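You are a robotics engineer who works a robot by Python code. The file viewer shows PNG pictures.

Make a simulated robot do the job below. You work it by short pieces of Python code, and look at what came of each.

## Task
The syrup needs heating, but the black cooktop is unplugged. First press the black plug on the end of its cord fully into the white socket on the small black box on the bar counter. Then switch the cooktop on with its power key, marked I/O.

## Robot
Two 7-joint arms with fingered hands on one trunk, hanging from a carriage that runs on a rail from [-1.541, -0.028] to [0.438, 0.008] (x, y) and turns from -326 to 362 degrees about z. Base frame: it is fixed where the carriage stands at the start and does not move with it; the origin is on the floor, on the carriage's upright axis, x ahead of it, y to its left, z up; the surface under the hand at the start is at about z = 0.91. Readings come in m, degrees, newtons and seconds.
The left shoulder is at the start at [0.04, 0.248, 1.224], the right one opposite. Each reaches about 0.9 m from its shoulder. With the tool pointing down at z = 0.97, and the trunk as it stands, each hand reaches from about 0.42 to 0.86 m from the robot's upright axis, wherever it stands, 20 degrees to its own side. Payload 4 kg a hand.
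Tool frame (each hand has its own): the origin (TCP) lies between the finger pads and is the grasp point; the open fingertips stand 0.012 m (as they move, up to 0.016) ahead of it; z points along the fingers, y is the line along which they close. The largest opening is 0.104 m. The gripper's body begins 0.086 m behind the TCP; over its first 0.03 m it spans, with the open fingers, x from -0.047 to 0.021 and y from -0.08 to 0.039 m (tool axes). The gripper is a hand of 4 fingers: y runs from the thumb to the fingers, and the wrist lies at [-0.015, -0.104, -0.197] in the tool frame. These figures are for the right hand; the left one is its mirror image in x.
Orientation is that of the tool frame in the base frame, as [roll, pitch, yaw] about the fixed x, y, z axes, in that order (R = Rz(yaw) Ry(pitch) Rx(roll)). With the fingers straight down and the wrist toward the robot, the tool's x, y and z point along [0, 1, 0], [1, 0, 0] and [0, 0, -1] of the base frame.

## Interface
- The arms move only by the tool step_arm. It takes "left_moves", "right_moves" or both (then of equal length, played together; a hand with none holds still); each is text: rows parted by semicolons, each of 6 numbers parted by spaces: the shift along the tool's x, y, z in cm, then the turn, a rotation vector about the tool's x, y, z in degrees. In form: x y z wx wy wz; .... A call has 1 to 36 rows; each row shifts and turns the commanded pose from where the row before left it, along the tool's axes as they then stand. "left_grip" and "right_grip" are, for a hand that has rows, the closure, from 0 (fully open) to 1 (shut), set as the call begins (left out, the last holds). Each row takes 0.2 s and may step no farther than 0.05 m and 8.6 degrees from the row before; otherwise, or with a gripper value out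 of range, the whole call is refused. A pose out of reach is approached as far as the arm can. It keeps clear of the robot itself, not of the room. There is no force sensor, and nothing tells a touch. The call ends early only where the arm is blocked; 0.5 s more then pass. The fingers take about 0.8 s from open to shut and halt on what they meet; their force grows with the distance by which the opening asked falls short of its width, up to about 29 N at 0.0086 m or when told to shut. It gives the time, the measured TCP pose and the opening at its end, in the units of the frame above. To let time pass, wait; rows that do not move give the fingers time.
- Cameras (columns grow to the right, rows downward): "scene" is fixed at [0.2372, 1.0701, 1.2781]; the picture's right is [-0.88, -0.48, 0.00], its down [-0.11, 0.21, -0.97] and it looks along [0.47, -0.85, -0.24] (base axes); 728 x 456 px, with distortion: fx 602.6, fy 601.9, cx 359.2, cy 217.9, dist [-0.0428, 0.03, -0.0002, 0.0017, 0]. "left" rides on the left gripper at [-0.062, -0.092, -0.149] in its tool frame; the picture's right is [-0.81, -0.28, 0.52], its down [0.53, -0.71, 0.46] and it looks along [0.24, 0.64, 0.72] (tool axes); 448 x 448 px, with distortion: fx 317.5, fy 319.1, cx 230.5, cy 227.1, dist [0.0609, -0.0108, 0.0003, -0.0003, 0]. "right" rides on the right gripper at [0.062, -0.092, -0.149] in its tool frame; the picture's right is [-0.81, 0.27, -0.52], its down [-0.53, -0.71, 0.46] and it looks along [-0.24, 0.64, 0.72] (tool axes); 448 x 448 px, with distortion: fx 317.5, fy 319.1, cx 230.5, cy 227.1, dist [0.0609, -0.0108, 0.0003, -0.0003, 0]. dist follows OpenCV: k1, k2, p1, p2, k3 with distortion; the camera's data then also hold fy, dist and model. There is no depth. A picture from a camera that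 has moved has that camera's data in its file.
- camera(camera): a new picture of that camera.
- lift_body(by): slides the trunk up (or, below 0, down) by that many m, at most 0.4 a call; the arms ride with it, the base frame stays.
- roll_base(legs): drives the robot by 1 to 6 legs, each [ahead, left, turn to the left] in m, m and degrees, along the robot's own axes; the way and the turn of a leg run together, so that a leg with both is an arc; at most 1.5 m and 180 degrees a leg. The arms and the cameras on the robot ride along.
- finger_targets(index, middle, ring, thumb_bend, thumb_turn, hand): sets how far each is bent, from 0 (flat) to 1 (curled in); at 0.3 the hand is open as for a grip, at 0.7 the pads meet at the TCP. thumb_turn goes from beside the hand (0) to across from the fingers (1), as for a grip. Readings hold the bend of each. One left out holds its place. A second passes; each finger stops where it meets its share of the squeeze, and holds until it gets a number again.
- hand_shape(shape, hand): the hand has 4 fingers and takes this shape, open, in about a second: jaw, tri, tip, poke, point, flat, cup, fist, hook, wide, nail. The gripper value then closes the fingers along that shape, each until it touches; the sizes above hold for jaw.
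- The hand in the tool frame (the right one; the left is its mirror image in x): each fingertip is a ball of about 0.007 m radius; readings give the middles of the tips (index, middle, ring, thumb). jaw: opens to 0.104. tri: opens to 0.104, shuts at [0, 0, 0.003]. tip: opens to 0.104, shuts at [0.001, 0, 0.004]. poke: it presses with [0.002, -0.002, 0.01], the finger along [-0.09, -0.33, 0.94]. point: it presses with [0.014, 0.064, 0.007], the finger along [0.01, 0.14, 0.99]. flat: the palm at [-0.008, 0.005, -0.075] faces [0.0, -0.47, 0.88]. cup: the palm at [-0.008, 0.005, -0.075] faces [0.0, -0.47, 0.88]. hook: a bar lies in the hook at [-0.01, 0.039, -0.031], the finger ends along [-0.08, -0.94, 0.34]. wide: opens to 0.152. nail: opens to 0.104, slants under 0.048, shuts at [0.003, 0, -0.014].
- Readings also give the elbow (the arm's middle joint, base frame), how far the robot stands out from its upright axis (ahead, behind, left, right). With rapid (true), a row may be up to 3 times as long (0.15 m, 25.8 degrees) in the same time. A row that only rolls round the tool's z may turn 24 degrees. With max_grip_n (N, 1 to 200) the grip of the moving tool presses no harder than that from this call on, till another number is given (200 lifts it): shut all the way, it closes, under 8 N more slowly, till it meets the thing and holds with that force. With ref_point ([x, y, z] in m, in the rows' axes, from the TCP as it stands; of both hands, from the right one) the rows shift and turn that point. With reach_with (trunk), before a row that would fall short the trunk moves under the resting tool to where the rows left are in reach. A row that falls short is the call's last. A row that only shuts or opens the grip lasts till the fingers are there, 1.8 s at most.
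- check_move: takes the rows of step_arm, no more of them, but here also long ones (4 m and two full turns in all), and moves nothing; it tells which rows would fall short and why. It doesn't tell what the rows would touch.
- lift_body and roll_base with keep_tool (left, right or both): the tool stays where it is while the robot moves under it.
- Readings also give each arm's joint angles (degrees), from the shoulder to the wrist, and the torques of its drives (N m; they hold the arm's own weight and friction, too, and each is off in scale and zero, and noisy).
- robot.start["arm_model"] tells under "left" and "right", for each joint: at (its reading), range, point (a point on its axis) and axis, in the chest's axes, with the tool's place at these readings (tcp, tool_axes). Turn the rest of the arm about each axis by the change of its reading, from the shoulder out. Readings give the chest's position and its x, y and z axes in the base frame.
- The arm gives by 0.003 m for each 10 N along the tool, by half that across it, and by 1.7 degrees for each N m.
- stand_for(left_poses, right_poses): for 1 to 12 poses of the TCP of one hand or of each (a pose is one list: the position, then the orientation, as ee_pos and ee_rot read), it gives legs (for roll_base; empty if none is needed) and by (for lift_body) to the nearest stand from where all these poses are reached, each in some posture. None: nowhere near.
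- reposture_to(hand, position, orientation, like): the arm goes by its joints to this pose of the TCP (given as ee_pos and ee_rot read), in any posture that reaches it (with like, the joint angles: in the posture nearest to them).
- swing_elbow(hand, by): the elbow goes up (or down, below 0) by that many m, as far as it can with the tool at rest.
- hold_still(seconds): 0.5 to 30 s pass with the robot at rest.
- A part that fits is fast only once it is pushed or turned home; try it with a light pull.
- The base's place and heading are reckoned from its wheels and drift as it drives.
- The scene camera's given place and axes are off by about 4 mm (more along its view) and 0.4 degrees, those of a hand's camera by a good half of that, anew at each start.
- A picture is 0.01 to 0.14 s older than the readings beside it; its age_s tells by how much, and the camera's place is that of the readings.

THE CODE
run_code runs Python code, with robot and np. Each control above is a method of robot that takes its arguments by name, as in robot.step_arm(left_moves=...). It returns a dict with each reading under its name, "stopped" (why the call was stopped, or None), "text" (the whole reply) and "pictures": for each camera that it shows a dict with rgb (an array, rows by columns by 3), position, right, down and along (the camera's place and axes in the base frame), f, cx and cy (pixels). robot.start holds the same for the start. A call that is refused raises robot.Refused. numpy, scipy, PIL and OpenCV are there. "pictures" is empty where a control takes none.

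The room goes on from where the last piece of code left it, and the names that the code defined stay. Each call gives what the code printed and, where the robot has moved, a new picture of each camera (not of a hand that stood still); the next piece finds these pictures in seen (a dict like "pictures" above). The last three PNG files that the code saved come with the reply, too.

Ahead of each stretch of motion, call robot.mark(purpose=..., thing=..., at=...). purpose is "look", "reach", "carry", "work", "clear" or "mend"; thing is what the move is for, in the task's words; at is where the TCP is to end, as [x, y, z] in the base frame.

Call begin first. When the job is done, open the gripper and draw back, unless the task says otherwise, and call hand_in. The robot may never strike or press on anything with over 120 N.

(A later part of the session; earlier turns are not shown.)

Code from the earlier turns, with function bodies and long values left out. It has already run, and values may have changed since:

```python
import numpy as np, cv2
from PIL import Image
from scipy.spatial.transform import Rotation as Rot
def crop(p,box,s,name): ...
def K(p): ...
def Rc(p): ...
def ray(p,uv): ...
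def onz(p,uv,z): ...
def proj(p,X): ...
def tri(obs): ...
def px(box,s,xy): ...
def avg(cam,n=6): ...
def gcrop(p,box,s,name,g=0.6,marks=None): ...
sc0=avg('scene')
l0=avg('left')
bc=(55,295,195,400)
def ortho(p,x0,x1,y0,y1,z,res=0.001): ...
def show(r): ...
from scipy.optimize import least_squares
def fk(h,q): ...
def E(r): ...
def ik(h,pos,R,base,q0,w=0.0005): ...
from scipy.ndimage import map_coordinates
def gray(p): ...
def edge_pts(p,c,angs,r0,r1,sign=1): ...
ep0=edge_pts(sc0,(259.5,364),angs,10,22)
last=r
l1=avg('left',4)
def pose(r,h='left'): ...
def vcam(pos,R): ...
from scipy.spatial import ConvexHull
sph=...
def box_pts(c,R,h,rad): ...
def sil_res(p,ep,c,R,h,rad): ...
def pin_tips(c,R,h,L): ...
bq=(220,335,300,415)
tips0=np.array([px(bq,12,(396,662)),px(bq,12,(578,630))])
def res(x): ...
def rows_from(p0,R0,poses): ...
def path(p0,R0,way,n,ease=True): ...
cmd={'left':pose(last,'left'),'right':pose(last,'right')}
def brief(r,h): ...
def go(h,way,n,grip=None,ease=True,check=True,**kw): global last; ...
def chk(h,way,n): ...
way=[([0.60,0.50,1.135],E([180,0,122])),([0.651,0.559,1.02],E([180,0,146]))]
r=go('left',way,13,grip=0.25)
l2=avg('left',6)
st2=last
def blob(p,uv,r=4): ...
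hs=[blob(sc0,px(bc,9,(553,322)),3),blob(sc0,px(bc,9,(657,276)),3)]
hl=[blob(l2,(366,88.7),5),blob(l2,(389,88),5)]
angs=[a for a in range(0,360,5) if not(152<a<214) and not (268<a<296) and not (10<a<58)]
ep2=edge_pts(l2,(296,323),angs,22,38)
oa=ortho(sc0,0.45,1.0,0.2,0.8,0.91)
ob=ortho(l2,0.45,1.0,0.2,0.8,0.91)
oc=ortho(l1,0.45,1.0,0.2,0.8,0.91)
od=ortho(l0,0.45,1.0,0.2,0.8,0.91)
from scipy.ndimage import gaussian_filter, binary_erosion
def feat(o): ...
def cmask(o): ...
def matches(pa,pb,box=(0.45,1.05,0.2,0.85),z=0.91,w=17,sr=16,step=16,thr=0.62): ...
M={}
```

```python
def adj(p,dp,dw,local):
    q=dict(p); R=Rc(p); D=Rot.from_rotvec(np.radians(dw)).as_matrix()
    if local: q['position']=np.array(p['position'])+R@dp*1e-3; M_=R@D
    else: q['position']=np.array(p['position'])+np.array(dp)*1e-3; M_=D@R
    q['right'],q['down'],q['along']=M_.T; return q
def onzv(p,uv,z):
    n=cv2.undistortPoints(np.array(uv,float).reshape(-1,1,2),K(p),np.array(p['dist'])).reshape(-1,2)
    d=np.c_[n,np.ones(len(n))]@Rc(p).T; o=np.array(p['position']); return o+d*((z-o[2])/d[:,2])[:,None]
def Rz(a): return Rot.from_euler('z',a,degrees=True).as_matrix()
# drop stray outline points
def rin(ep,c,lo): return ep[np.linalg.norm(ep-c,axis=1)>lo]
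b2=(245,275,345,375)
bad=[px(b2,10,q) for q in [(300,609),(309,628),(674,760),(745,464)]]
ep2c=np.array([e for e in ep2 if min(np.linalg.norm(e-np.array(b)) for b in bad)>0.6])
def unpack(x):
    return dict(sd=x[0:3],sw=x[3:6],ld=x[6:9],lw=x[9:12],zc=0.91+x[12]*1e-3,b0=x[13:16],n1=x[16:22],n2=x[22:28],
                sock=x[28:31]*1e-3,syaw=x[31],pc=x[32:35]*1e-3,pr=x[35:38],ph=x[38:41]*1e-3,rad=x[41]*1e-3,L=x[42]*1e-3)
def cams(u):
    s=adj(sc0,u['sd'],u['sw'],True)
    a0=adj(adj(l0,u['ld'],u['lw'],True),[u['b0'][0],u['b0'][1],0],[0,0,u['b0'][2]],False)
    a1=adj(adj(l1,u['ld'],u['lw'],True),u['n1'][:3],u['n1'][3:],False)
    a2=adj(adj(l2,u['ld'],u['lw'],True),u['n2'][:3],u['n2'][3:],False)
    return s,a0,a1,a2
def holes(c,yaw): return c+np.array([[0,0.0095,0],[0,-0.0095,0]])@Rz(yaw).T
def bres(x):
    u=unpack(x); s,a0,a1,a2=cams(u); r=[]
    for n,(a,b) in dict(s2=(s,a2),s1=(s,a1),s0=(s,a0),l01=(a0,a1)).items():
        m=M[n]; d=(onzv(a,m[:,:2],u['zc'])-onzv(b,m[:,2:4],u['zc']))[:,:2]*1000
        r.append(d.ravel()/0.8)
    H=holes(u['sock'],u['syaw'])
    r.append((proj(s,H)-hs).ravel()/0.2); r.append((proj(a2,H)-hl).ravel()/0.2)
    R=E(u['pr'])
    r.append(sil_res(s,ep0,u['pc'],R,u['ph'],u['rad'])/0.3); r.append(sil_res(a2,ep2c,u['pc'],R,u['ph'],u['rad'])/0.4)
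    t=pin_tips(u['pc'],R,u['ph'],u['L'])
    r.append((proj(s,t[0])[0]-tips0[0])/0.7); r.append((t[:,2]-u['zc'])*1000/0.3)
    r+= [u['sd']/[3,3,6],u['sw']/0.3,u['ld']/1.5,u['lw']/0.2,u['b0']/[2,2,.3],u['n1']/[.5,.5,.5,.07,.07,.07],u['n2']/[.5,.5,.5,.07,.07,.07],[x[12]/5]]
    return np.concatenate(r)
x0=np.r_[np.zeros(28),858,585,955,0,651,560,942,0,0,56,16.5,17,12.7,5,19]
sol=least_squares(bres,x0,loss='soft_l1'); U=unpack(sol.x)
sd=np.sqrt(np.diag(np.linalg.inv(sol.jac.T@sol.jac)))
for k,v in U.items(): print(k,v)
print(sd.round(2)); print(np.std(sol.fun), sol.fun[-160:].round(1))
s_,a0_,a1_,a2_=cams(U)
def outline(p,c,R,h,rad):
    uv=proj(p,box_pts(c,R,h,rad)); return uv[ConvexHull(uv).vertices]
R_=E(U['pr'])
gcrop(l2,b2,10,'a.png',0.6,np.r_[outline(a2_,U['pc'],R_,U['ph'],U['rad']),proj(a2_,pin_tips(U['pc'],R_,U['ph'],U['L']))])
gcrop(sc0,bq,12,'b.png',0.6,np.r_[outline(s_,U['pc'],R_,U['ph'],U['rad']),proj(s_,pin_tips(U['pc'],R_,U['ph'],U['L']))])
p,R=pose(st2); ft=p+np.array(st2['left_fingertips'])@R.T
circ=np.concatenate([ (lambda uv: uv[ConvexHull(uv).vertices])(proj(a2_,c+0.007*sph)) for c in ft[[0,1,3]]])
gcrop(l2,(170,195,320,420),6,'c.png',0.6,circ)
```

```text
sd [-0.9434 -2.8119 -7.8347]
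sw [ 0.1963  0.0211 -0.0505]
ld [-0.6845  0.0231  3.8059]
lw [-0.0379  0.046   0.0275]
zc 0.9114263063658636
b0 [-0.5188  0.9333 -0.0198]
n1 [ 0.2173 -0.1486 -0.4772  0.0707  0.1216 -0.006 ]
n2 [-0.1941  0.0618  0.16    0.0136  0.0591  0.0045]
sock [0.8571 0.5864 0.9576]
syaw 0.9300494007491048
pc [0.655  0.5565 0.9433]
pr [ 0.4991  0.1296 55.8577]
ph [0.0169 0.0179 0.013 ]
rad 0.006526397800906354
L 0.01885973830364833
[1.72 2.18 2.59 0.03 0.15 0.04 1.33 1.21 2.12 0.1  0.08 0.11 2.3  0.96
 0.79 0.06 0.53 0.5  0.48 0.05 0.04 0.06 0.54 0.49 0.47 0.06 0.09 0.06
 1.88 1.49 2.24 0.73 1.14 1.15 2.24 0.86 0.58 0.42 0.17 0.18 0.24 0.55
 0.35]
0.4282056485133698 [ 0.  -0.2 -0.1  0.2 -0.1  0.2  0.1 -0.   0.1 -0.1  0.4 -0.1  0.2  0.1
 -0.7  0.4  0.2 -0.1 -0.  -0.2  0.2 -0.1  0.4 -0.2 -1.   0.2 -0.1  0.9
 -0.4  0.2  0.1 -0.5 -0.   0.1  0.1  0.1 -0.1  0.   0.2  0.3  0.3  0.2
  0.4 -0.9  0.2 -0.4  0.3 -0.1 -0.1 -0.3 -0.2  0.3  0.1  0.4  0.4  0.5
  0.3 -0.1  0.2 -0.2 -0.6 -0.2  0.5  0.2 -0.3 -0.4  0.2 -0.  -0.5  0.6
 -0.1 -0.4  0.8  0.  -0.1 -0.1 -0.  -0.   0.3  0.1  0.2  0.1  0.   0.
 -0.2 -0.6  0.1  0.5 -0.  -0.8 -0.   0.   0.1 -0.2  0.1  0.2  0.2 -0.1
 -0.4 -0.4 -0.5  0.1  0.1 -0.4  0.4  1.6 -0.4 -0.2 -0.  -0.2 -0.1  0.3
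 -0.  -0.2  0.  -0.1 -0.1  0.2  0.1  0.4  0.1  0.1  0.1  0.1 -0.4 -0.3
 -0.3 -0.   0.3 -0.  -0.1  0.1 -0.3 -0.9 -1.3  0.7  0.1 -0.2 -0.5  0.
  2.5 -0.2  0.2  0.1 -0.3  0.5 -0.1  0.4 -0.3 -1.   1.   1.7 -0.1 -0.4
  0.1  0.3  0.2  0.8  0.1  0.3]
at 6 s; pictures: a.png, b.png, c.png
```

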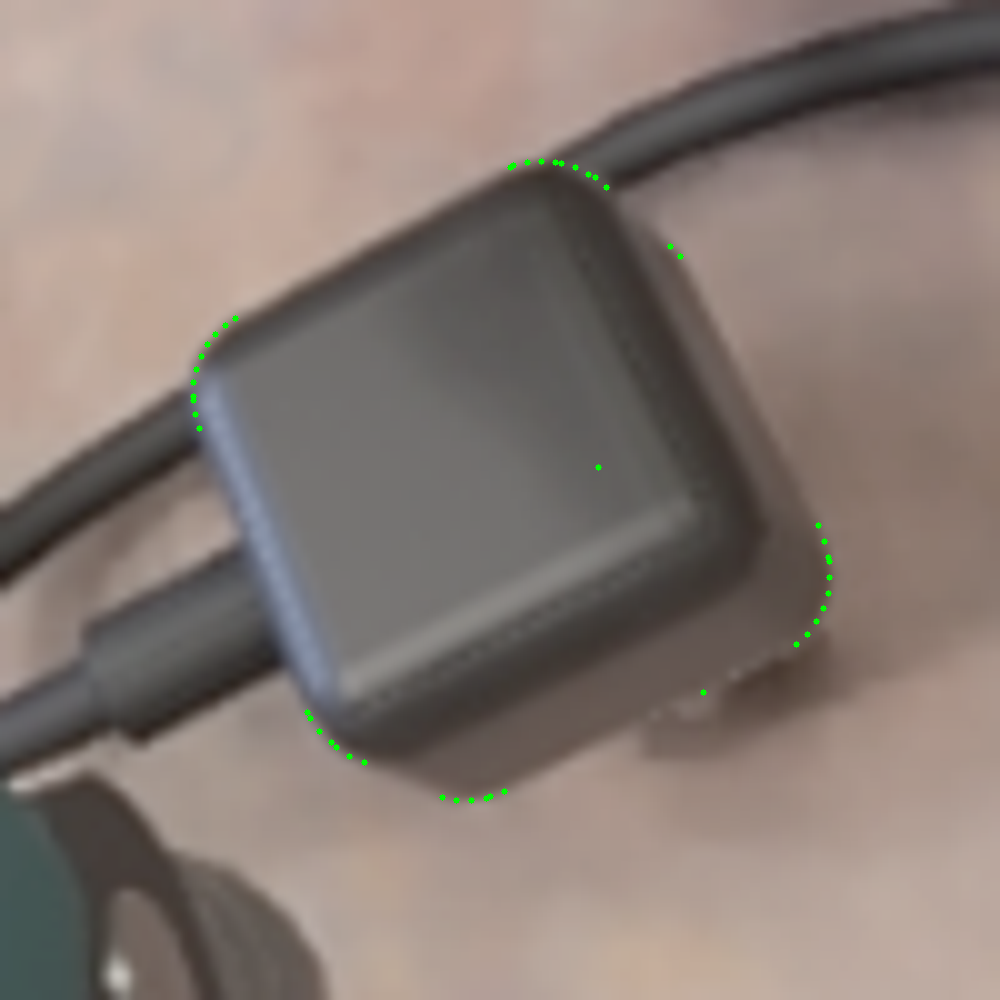

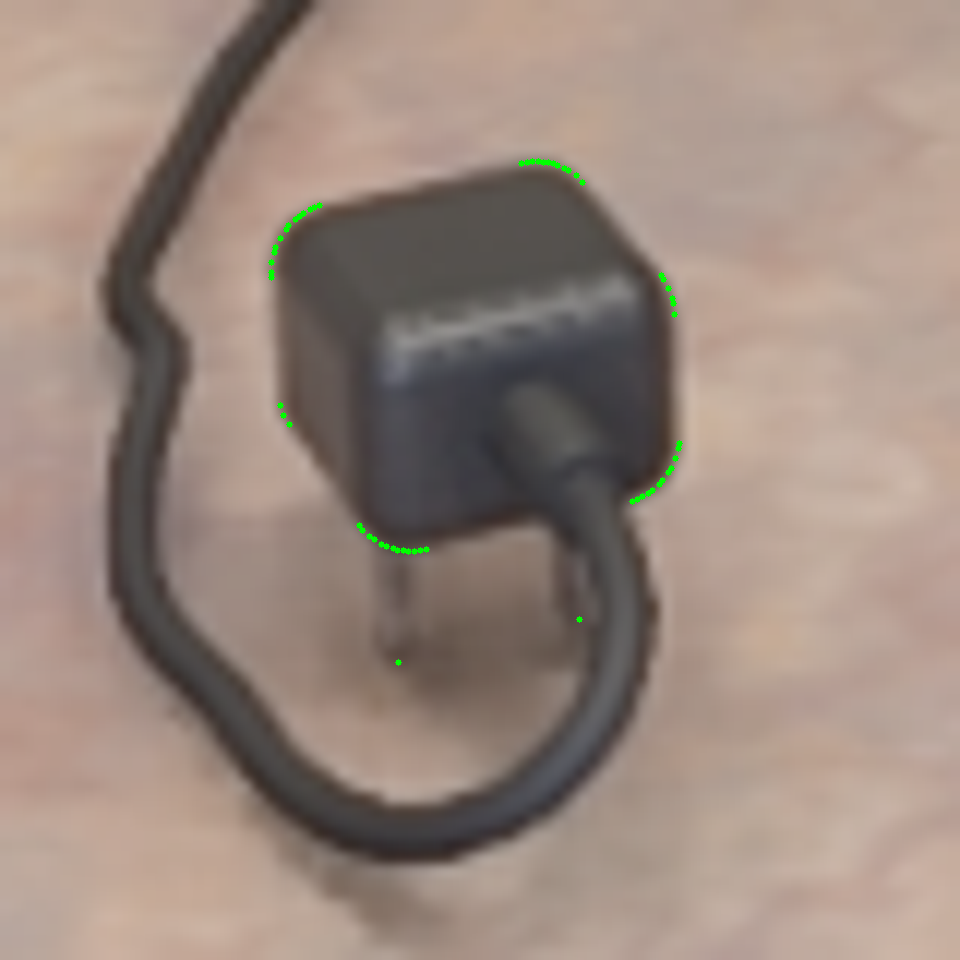

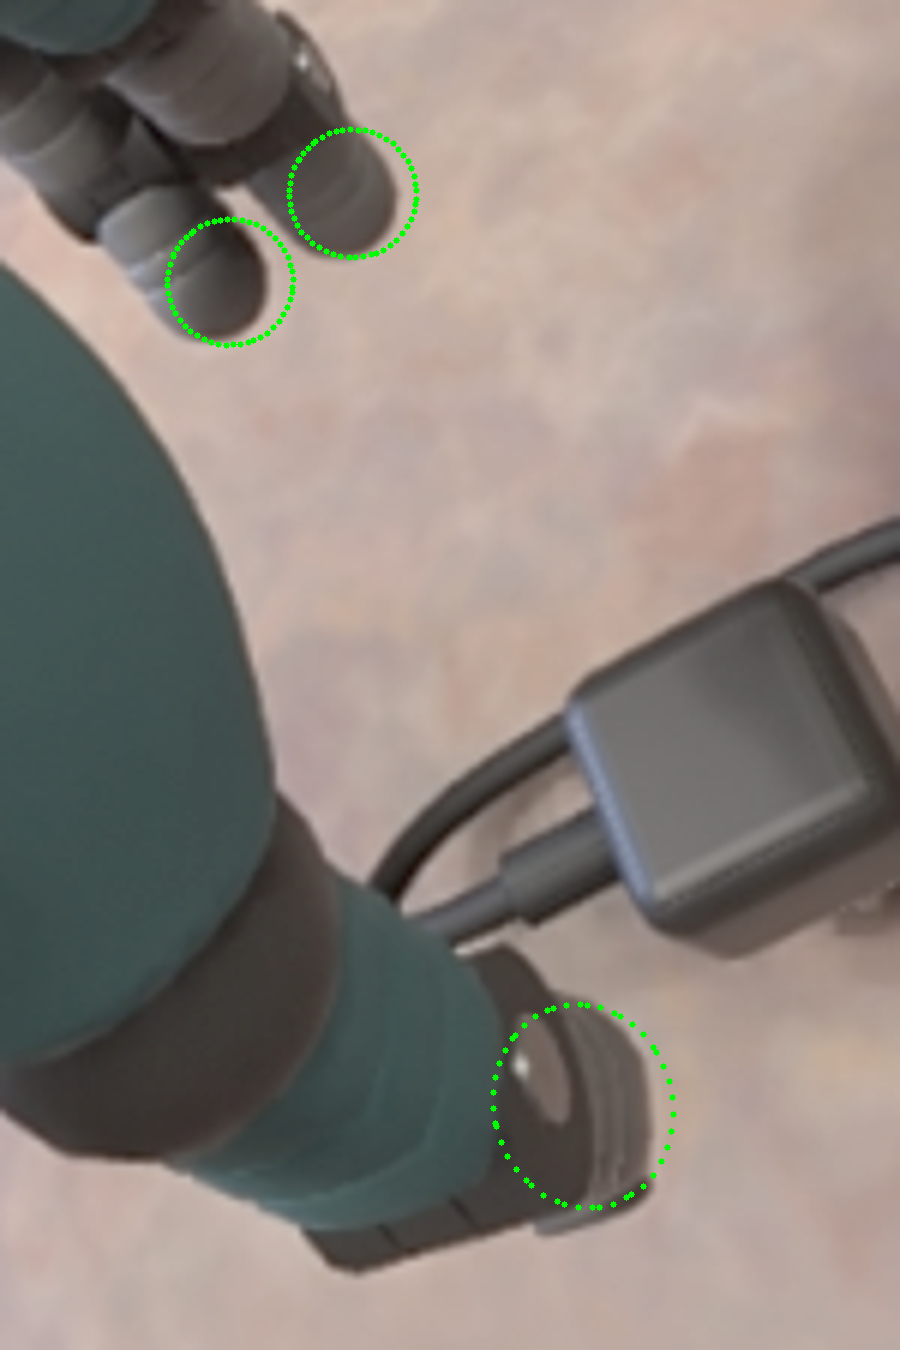

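```python
G=np.array([0.6555,0.5553,0.9472])
robot.mark(purpose="reach",thing="black plug",at=G.tolist())
r=go('left',[(G+[0,0,0.03],E([180,0,145.8])),(G,E([180,0,145.8]))],7,grip=0.5)
l3=avg('left',6); sc3=avg('scene',6); st3=last
s_,_,_,_=cams(U); a3=adj(l3,U['ld'],U['lw'],True)
gcrop(l3,(170,215,320,365),7,'a.png',0.6,outline(a3,U['pc'],R_,U['ph'],U['rad']))
gcrop(sc3,(205,315,315,415),9,'b.png',0.6)
```

```text
t 7.9 stopped None [0.6549, 0.5571, 0.9477] [-179.7, -0.2, 146.1] open 0.0521 bend [0.5, 0.5, 0.95, 0.5, 1.0]
  tips [[-0.0083, 0.0332, 0.004], [0.0091, 0.0333, 0.0039], [0.025, -0.0072, -0.0548], [0.0003, -0.0342, 0.0031]]
  q [36.2, 95.7, -51.5, 115.7, 49.1, -70.6, 90.0] tau [7.61, 10.94, 8.96, 0.29, -0.72, -0.1, 0.11] elbow [0.2602, 0.5759, 1.2407] chest [0.2099, 0.0038, 1.2233]
  err mm [-0.6  1.8  0.5] deg [-0.1366  0.3337  0.3005]
at 8 s; pictures: scene, left, a.png, b.png
```

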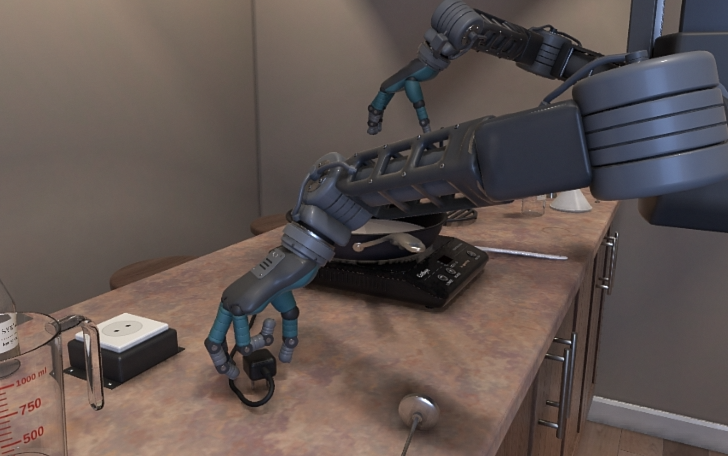

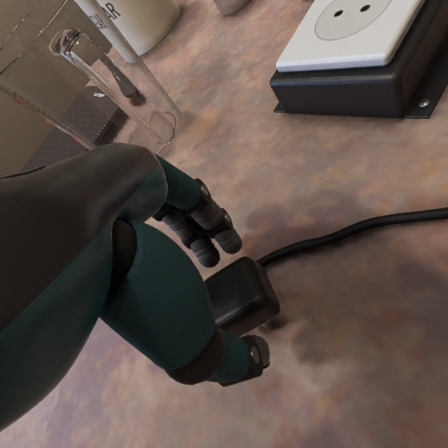

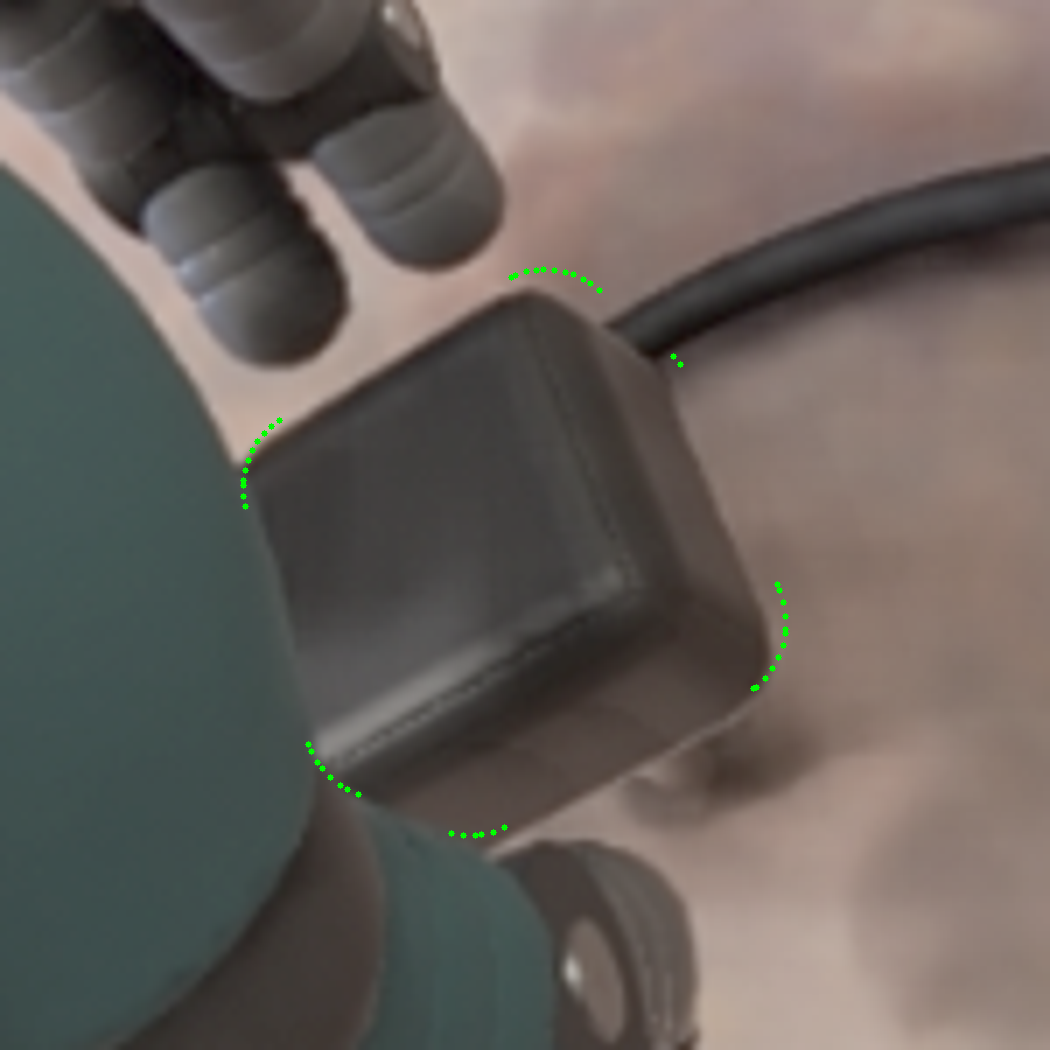

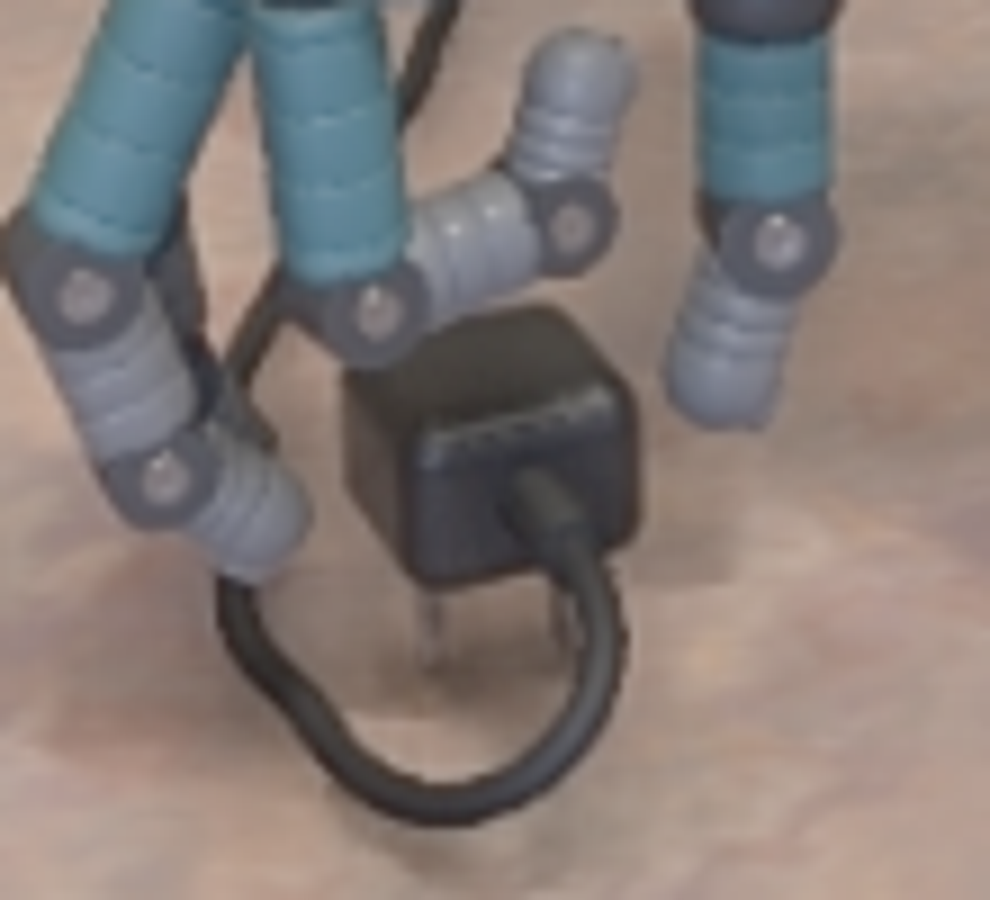

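```python
b3=(170,215,320,365)
def refine_edge(p,pts,nrm,half=2.5,sign=1):
    g=gray(p); out=[]
    for c,d in zip(pts,nrm):
        d=np.array(d,float);d/=np.linalg.norm(d); rs=np.arange(-half-.6,half+.6,0.05); q=np.array(c)+rs[:,None]*d
        v=map_coordinates(g,[q[:,1],q[:,0]],order=3); gr=sign*np.convolve(np.gradient(v),np.ones(17)/17,'same'); i=np.argmax(gr[12:-12])+12; out.append(q[i])
    return np.array(out)
def seg_edge(p,box,s,a,b,n,out_c,half=2.0,sign=1):
    A,B=np.array(px(box,s,a)),np.array(px(box,s,b)); d=B-A; nn=np.array([-d[1],d[0]])
    if nn@(A-np.array(px(box,s,out_c)))<0: nn=-nn
    return refine_edge(p,[A+d*t for t in np.linspace(0,1,n)],[nn]*n,half,sign)
cc=(480,550)
ep3=np.r_[seg_edge(l3,b3,7,(270,442),(495,302),10,cc),seg_edge(l3,b3,7,(680,405),(760,610),8,cc),seg_edge(l3,b3,7,(500,848),(610,785),5,cc),seg_edge(l3,b3,7,(555,295),(590,318),3,cc)]
def tipc(p,box,s,c,angs,r0,r1):
    e=edge_pts(p,px(box,s,c),angs,r0,r1); return e
e_i=tipc(l3,b3,7,(435,200),range(0,130,12),7,13); e_m=tipc(l3,b3,7,(277,297),range(0,130,12),7,13)
def circfit(e):
    s=least_squares(lambda x:np.linalg.norm(e-x[:2],axis=1)-x[2],np.r_[e.mean(0)-[3,5],10]); return s.x
ci,cm=circfit(e_i),circfit(e_m); print(ci,cm)
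camT0=np.array([-0.062,-0.092,-0.149])
for l,st in((l2,st2),(l3,st3)):
    p,R=pose(st); print(R.T@(l['position']-p))
p,R=pose(st3); ft=p+np.array(st3['left_fingertips'])@R.T
print(proj(l3,ft[:2]),proj(a3,ft[:2]), 0.007*318/np.linalg.norm(ft[:2]-l3['position'],axis=1))
f3=least_squares(lambda x:np.r_[sil_res(a3,ep3,x[:3]*1e-3,E([0,0,x[3]]),U['ph']-0.0002,U['rad']),(x[2]-943.3)*0.5],[655,556,943,56])
print(f3.x,f3.fun.round(2)); print('plug in tool',R.T@(f3.x[:3]*1e-3-p))
for c,t in zip((ci,cm),ft[:2]):
    o,d=ray(a3,c[:2]); X=o+d*((t-o)@d); print('tip seen in tool',R.T@(X-p),'read',R.T@(t-p))
gcrop(l3,b3,7,'a.png',0.6,np.r_[ep3,e_i,e_m])
```

```text
[230.9067 242.6872  10.8148] [208.7831 256.5714  10.7429]
[-0.0622 -0.091  -0.1498]
[-0.061  -0.0921 -0.1506]
[[235.077  241.7502]
 [213.5231 255.3959]] [[235.9923 241.7759]
 [214.0241 255.6792]] [10.8124 10.5502]
[652.7863 555.5453 945.223   56.0599] [ 0.23  0.22  0.25  0.09  0.22  0.16  0.19  0.08  0.11 -0.09  0.35 -0.03
  0.19  0.17 -0.01 -0.04  0.03  0.06  0.06  0.14  0.16  0.18  0.31 -0.17
 -0.42 -0.18  0.96]
plug in tool [ 0.0009 -0.0025  0.0025]
tip seen in tool [-0.0054  0.0337  0.0026] read [-0.0083  0.0332  0.004 ]
tip seen in tool [0.0121 0.0337 0.0022] read [0.0091 0.0333 0.0039]
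at 8 s; pictures: a.png
```

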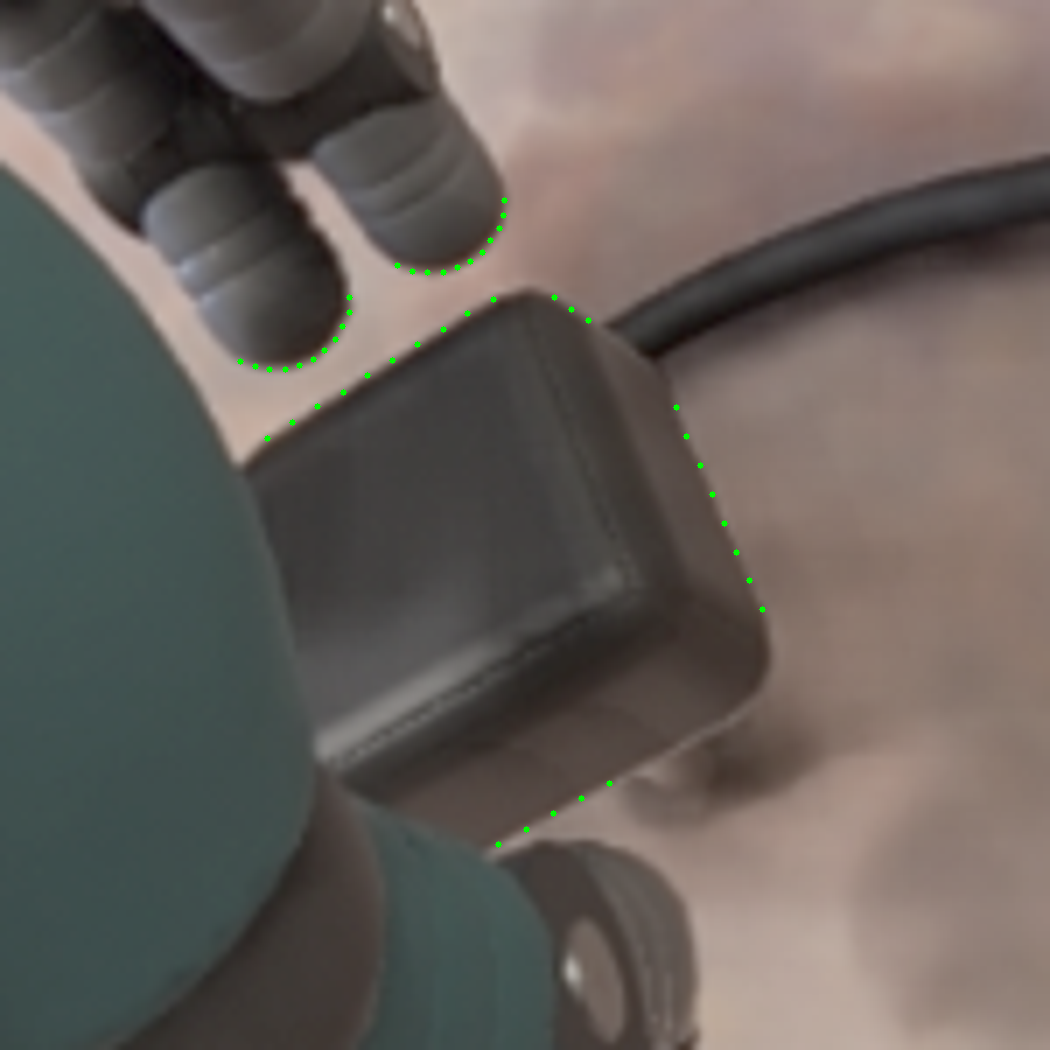

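```python
p,R=cmd['left']; G2=p+R@np.array([-0.0018,-0.0026,0.0003])
robot.mark(purpose="reach",thing="black plug",at=G2.tolist())
r=go('left',[(G2,R)],1,grip=0.56)
r=robot.step_arm(left_moves="0 0 0 0 0 0",left_grip=1.0); last=r; brief(r,'left')
l4=avg('left',6); sc4=avg('scene',6); st4=last
gcrop(l4,b3,7,'a.png',0.6)
gcrop(sc4,(205,315,315,415),9,'b.png',0.6)
```

```text
t 8.6 stopped None [0.6564, 0.5548, 0.9489] [-179.8, -0.1, 146.1] open 0.0445 bend [0.53, 0.54, 0.95, 0.53, 1.0]
  tips [[-0.008, 0.0294, 0.004], [0.009, 0.0292, 0.0038], [0.0253, -0.0082, -0.0558], [0.0, -0.0274, 0.0013]]
  q [36.2, 95.4, -51.4, 116.0, 48.8, -71.0, 90.3] tau [7.6, 11.0, 8.82, 0.09, -0.65, -0.03, 0.04] elbow [0.2608, 0.579, 1.2381] chest [0.2099, 0.0038, 1.2233]
  err mm [0.8727 2.6622 2.    ] deg [-0.1097  0.1948  0.3002]
t 10.1 stopped None [0.6562, 0.5549, 0.9486] [-179.7, -0.1, 146.1] open 0.0276 bend [0.59, 0.59, 0.99, 0.58, 1.0]
  tips [[-0.0084, 0.0213, 0.0043], [0.0088, 0.022, 0.0025], [0.0255, -0.0067, -0.0611], [-0.0002, -0.0205, 0.0023]]
  q [36.2, 95.4, -51.4, 116.0, 48.8, -71.0, 90.3] tau [7.65, 11.27, 9.02, 0.06, -0.7, 0.01, 0.06] elbow [0.2608, 0.579, 1.2381] chest [0.2099, 0.0038, 1.2233]
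at 10 s; pictures: scene, left, a.png, b.png
```

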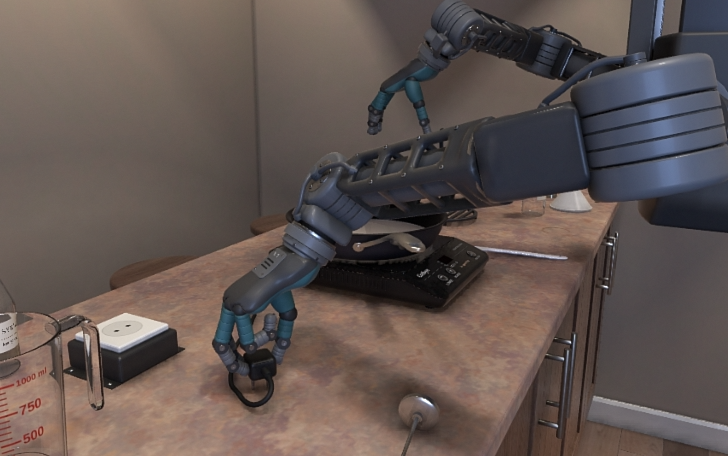

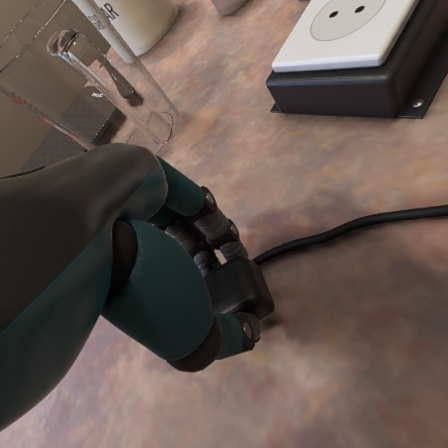

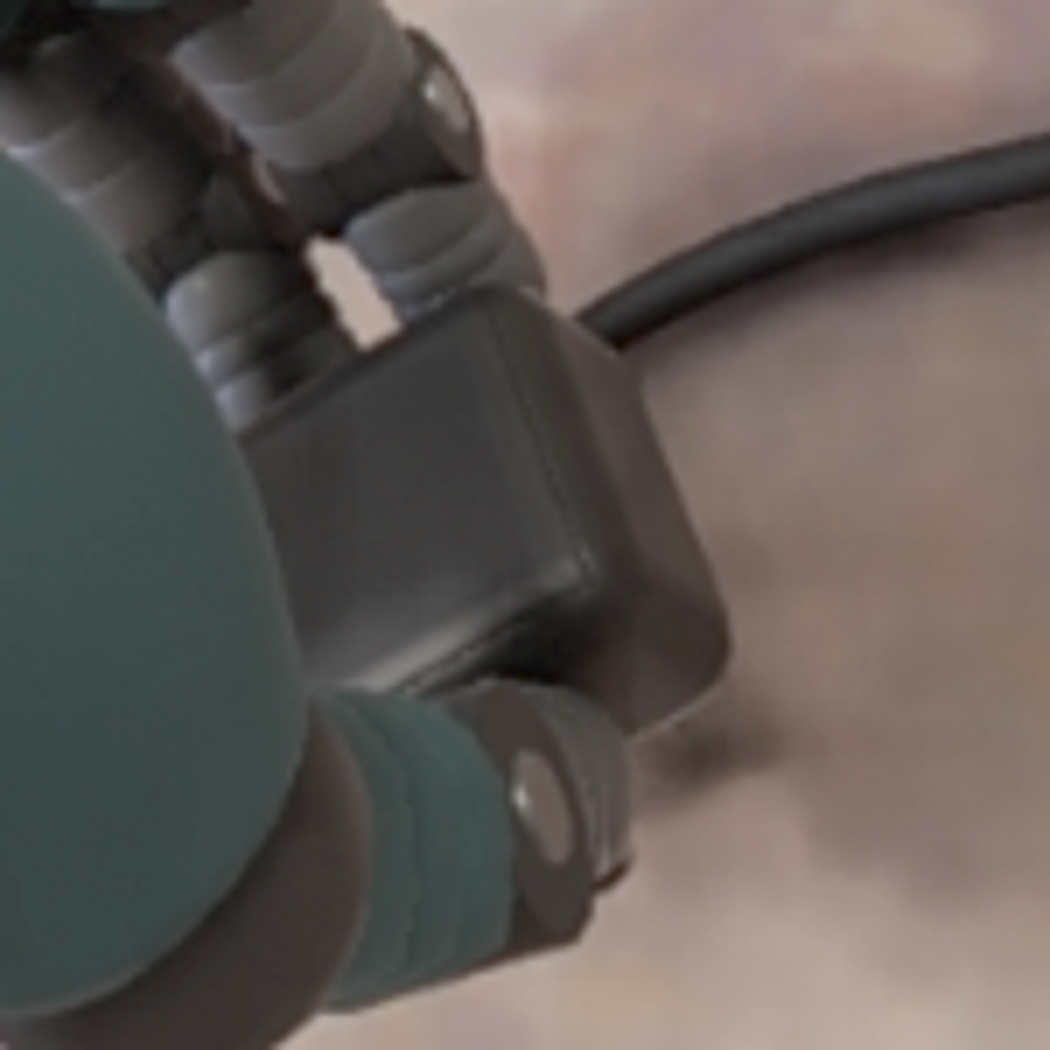

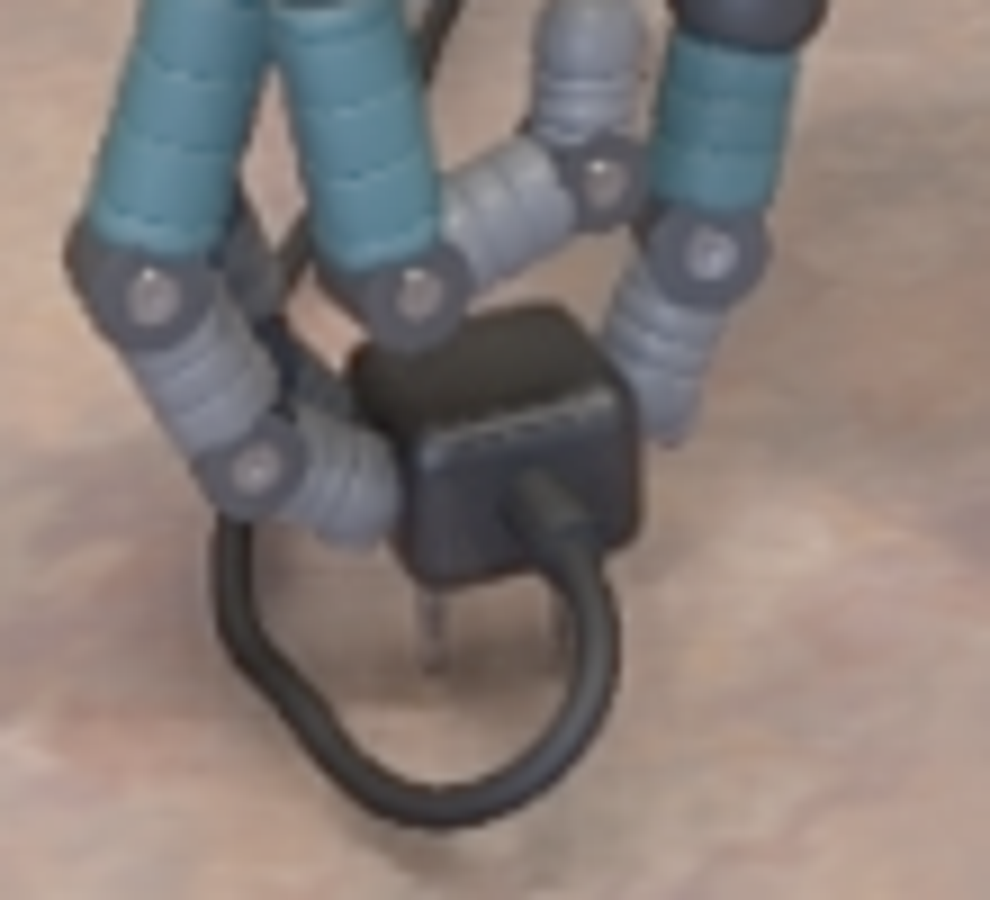

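```python
cmd['left']=(np.array([0.6560,0.5548,0.9484]),E([-179.8,-0.1,146.1]))
H1=np.array([0.8588,0.5857,1.008])
robot.mark(purpose="carry",thing="black plug",at=H1.tolist())
way=[([0.660,0.555,0.99],E([180,0,147])),([0.72,0.562,1.035],E([180,0,158])),([0.82,0.58,1.035],E([180,0,177])),(H1,E([180,0,180.6]))]
r=go('left',way,18)
l5=avg('left',8); sc5=avg('scene',8); st5=last
gcrop(l5,(160,205,340,385),6,'a.png',0.7)
gcrop(sc5,(70,255,200,375),9,'b.png',0.7)
```

```text
t 14.2 stopped None [0.8588, 0.5829, 1.0085] [179.7, 0.2, -180.0] open 0.0261 bend [0.59, 0.61, 1.0, 0.58, 1.0]
  tips [[-0.0074, 0.0202, 0.0035], [0.0086, 0.0197, 0.0034], [0.0256, -0.0043, -0.0647], [-0.0034, -0.0224, 0.0021]]
  q [69.7, 42.8, -49.0, 51.8, 23.6, -98.9, 84.2] tau [19.16, 4.29, 5.71, 4.36, -0.71, 0.14, 0.12] elbow [0.4981, 0.4566, 1.1537] chest [0.2099, 0.0038, 1.223]
  err mm [ 0.  -2.8  0.5] deg [ 0.301  -0.1984 -0.5995]
at 14 s; pictures: scene, left, a.png, b.png
```

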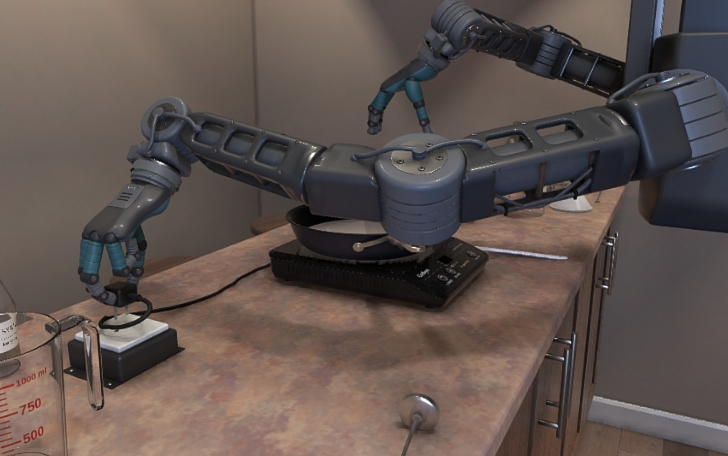

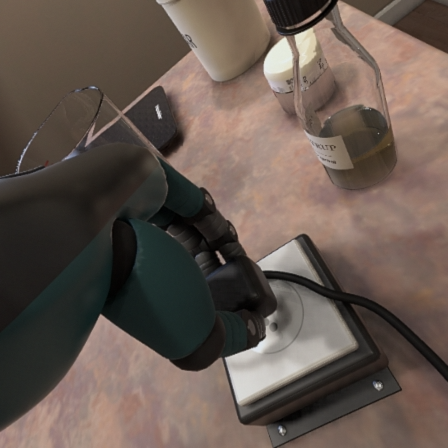

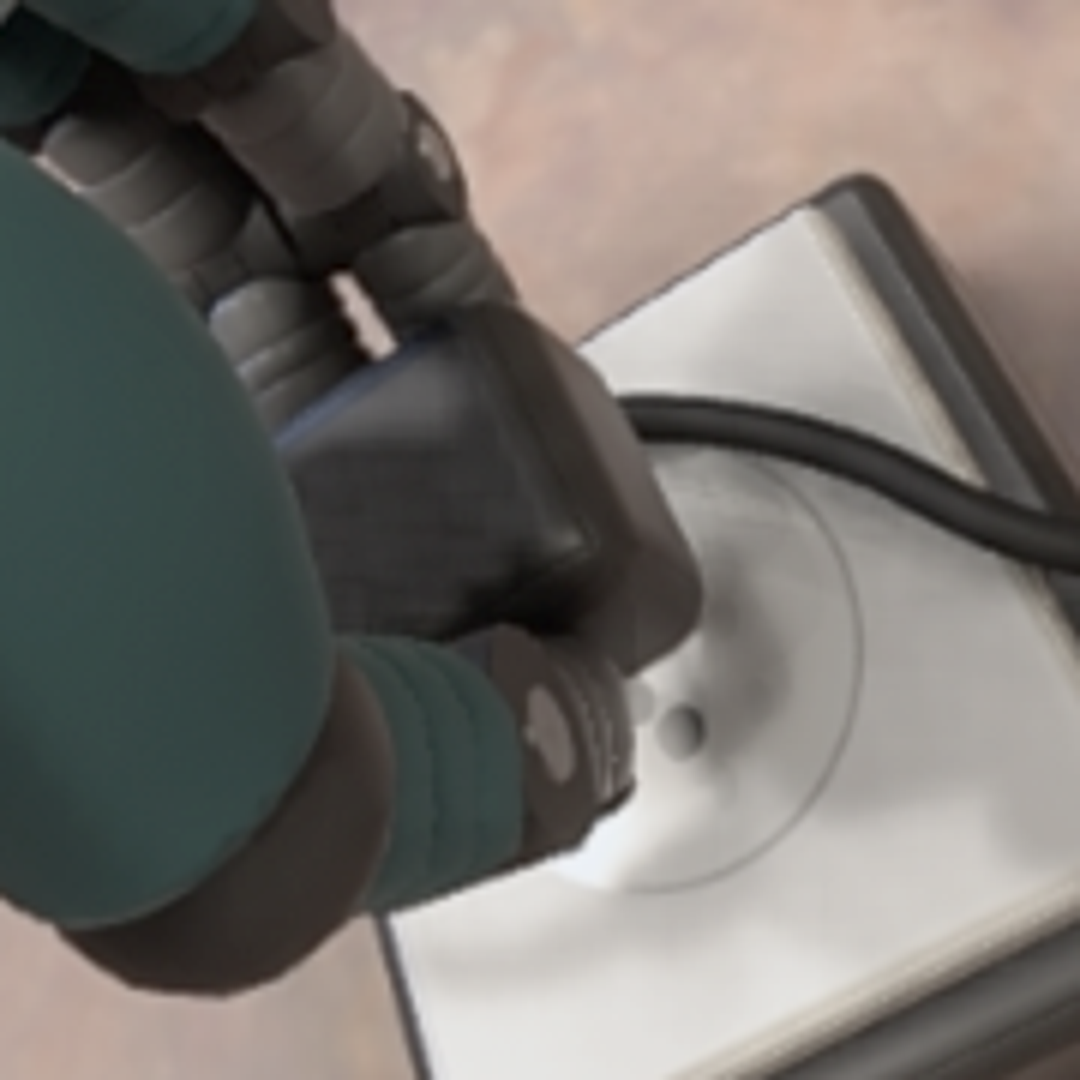

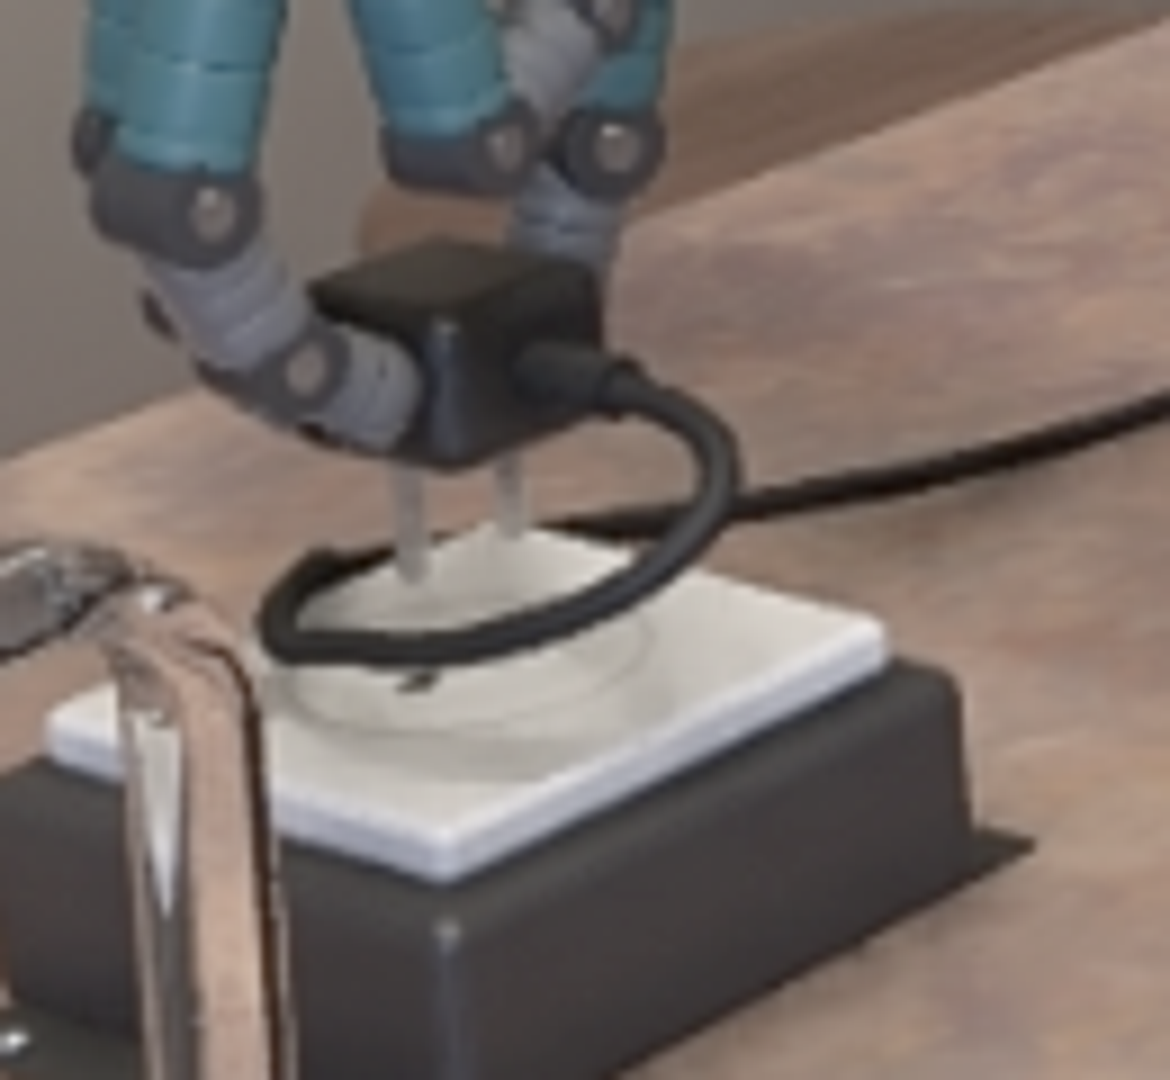

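```python
A=Image.fromarray(sc5['rgb']).crop((270,120,500,320)).resize((920,800),Image.BICUBIC)
B=Image.fromarray(sc0['rgb']).crop((270,120,500,320)).resize((920,800),Image.BICUBIC)
Image.fromarray(np.hstack([A,B])).save('a.png')
gcrop(l5,(200,215,448,448),5,'b.png',0.7)
gcrop(sc5,(70,245,290,375),6,'c.png',0.7)
q=np.array(st5['left_joint angles']); _,_,pts=fk('left',q); pts=pts+st5['chest position']; print(pts); print(proj(s_,pts))
```

```text
[[0.2499 0.1803 1.223 ]
 [0.2499 0.2521 1.223 ]
 [0.3168 0.3182 1.1982]
 [0.4949 0.4556 1.1539]
 [0.6087 0.4809 1.1603]
 [0.8435 0.4773 1.2048]
 [0.8436 0.5106 1.161 ]]
[[675.6868 120.5128]
 [674.0947 124.4441]
 [606.7311 147.1515]
 [420.1213 189.5292]
 [322.7339 178.949 ]
 [176.9518 132.0038]
 [160.7182 167.2393]]
at 14 s; pictures: a.png, b.png, c.png
```

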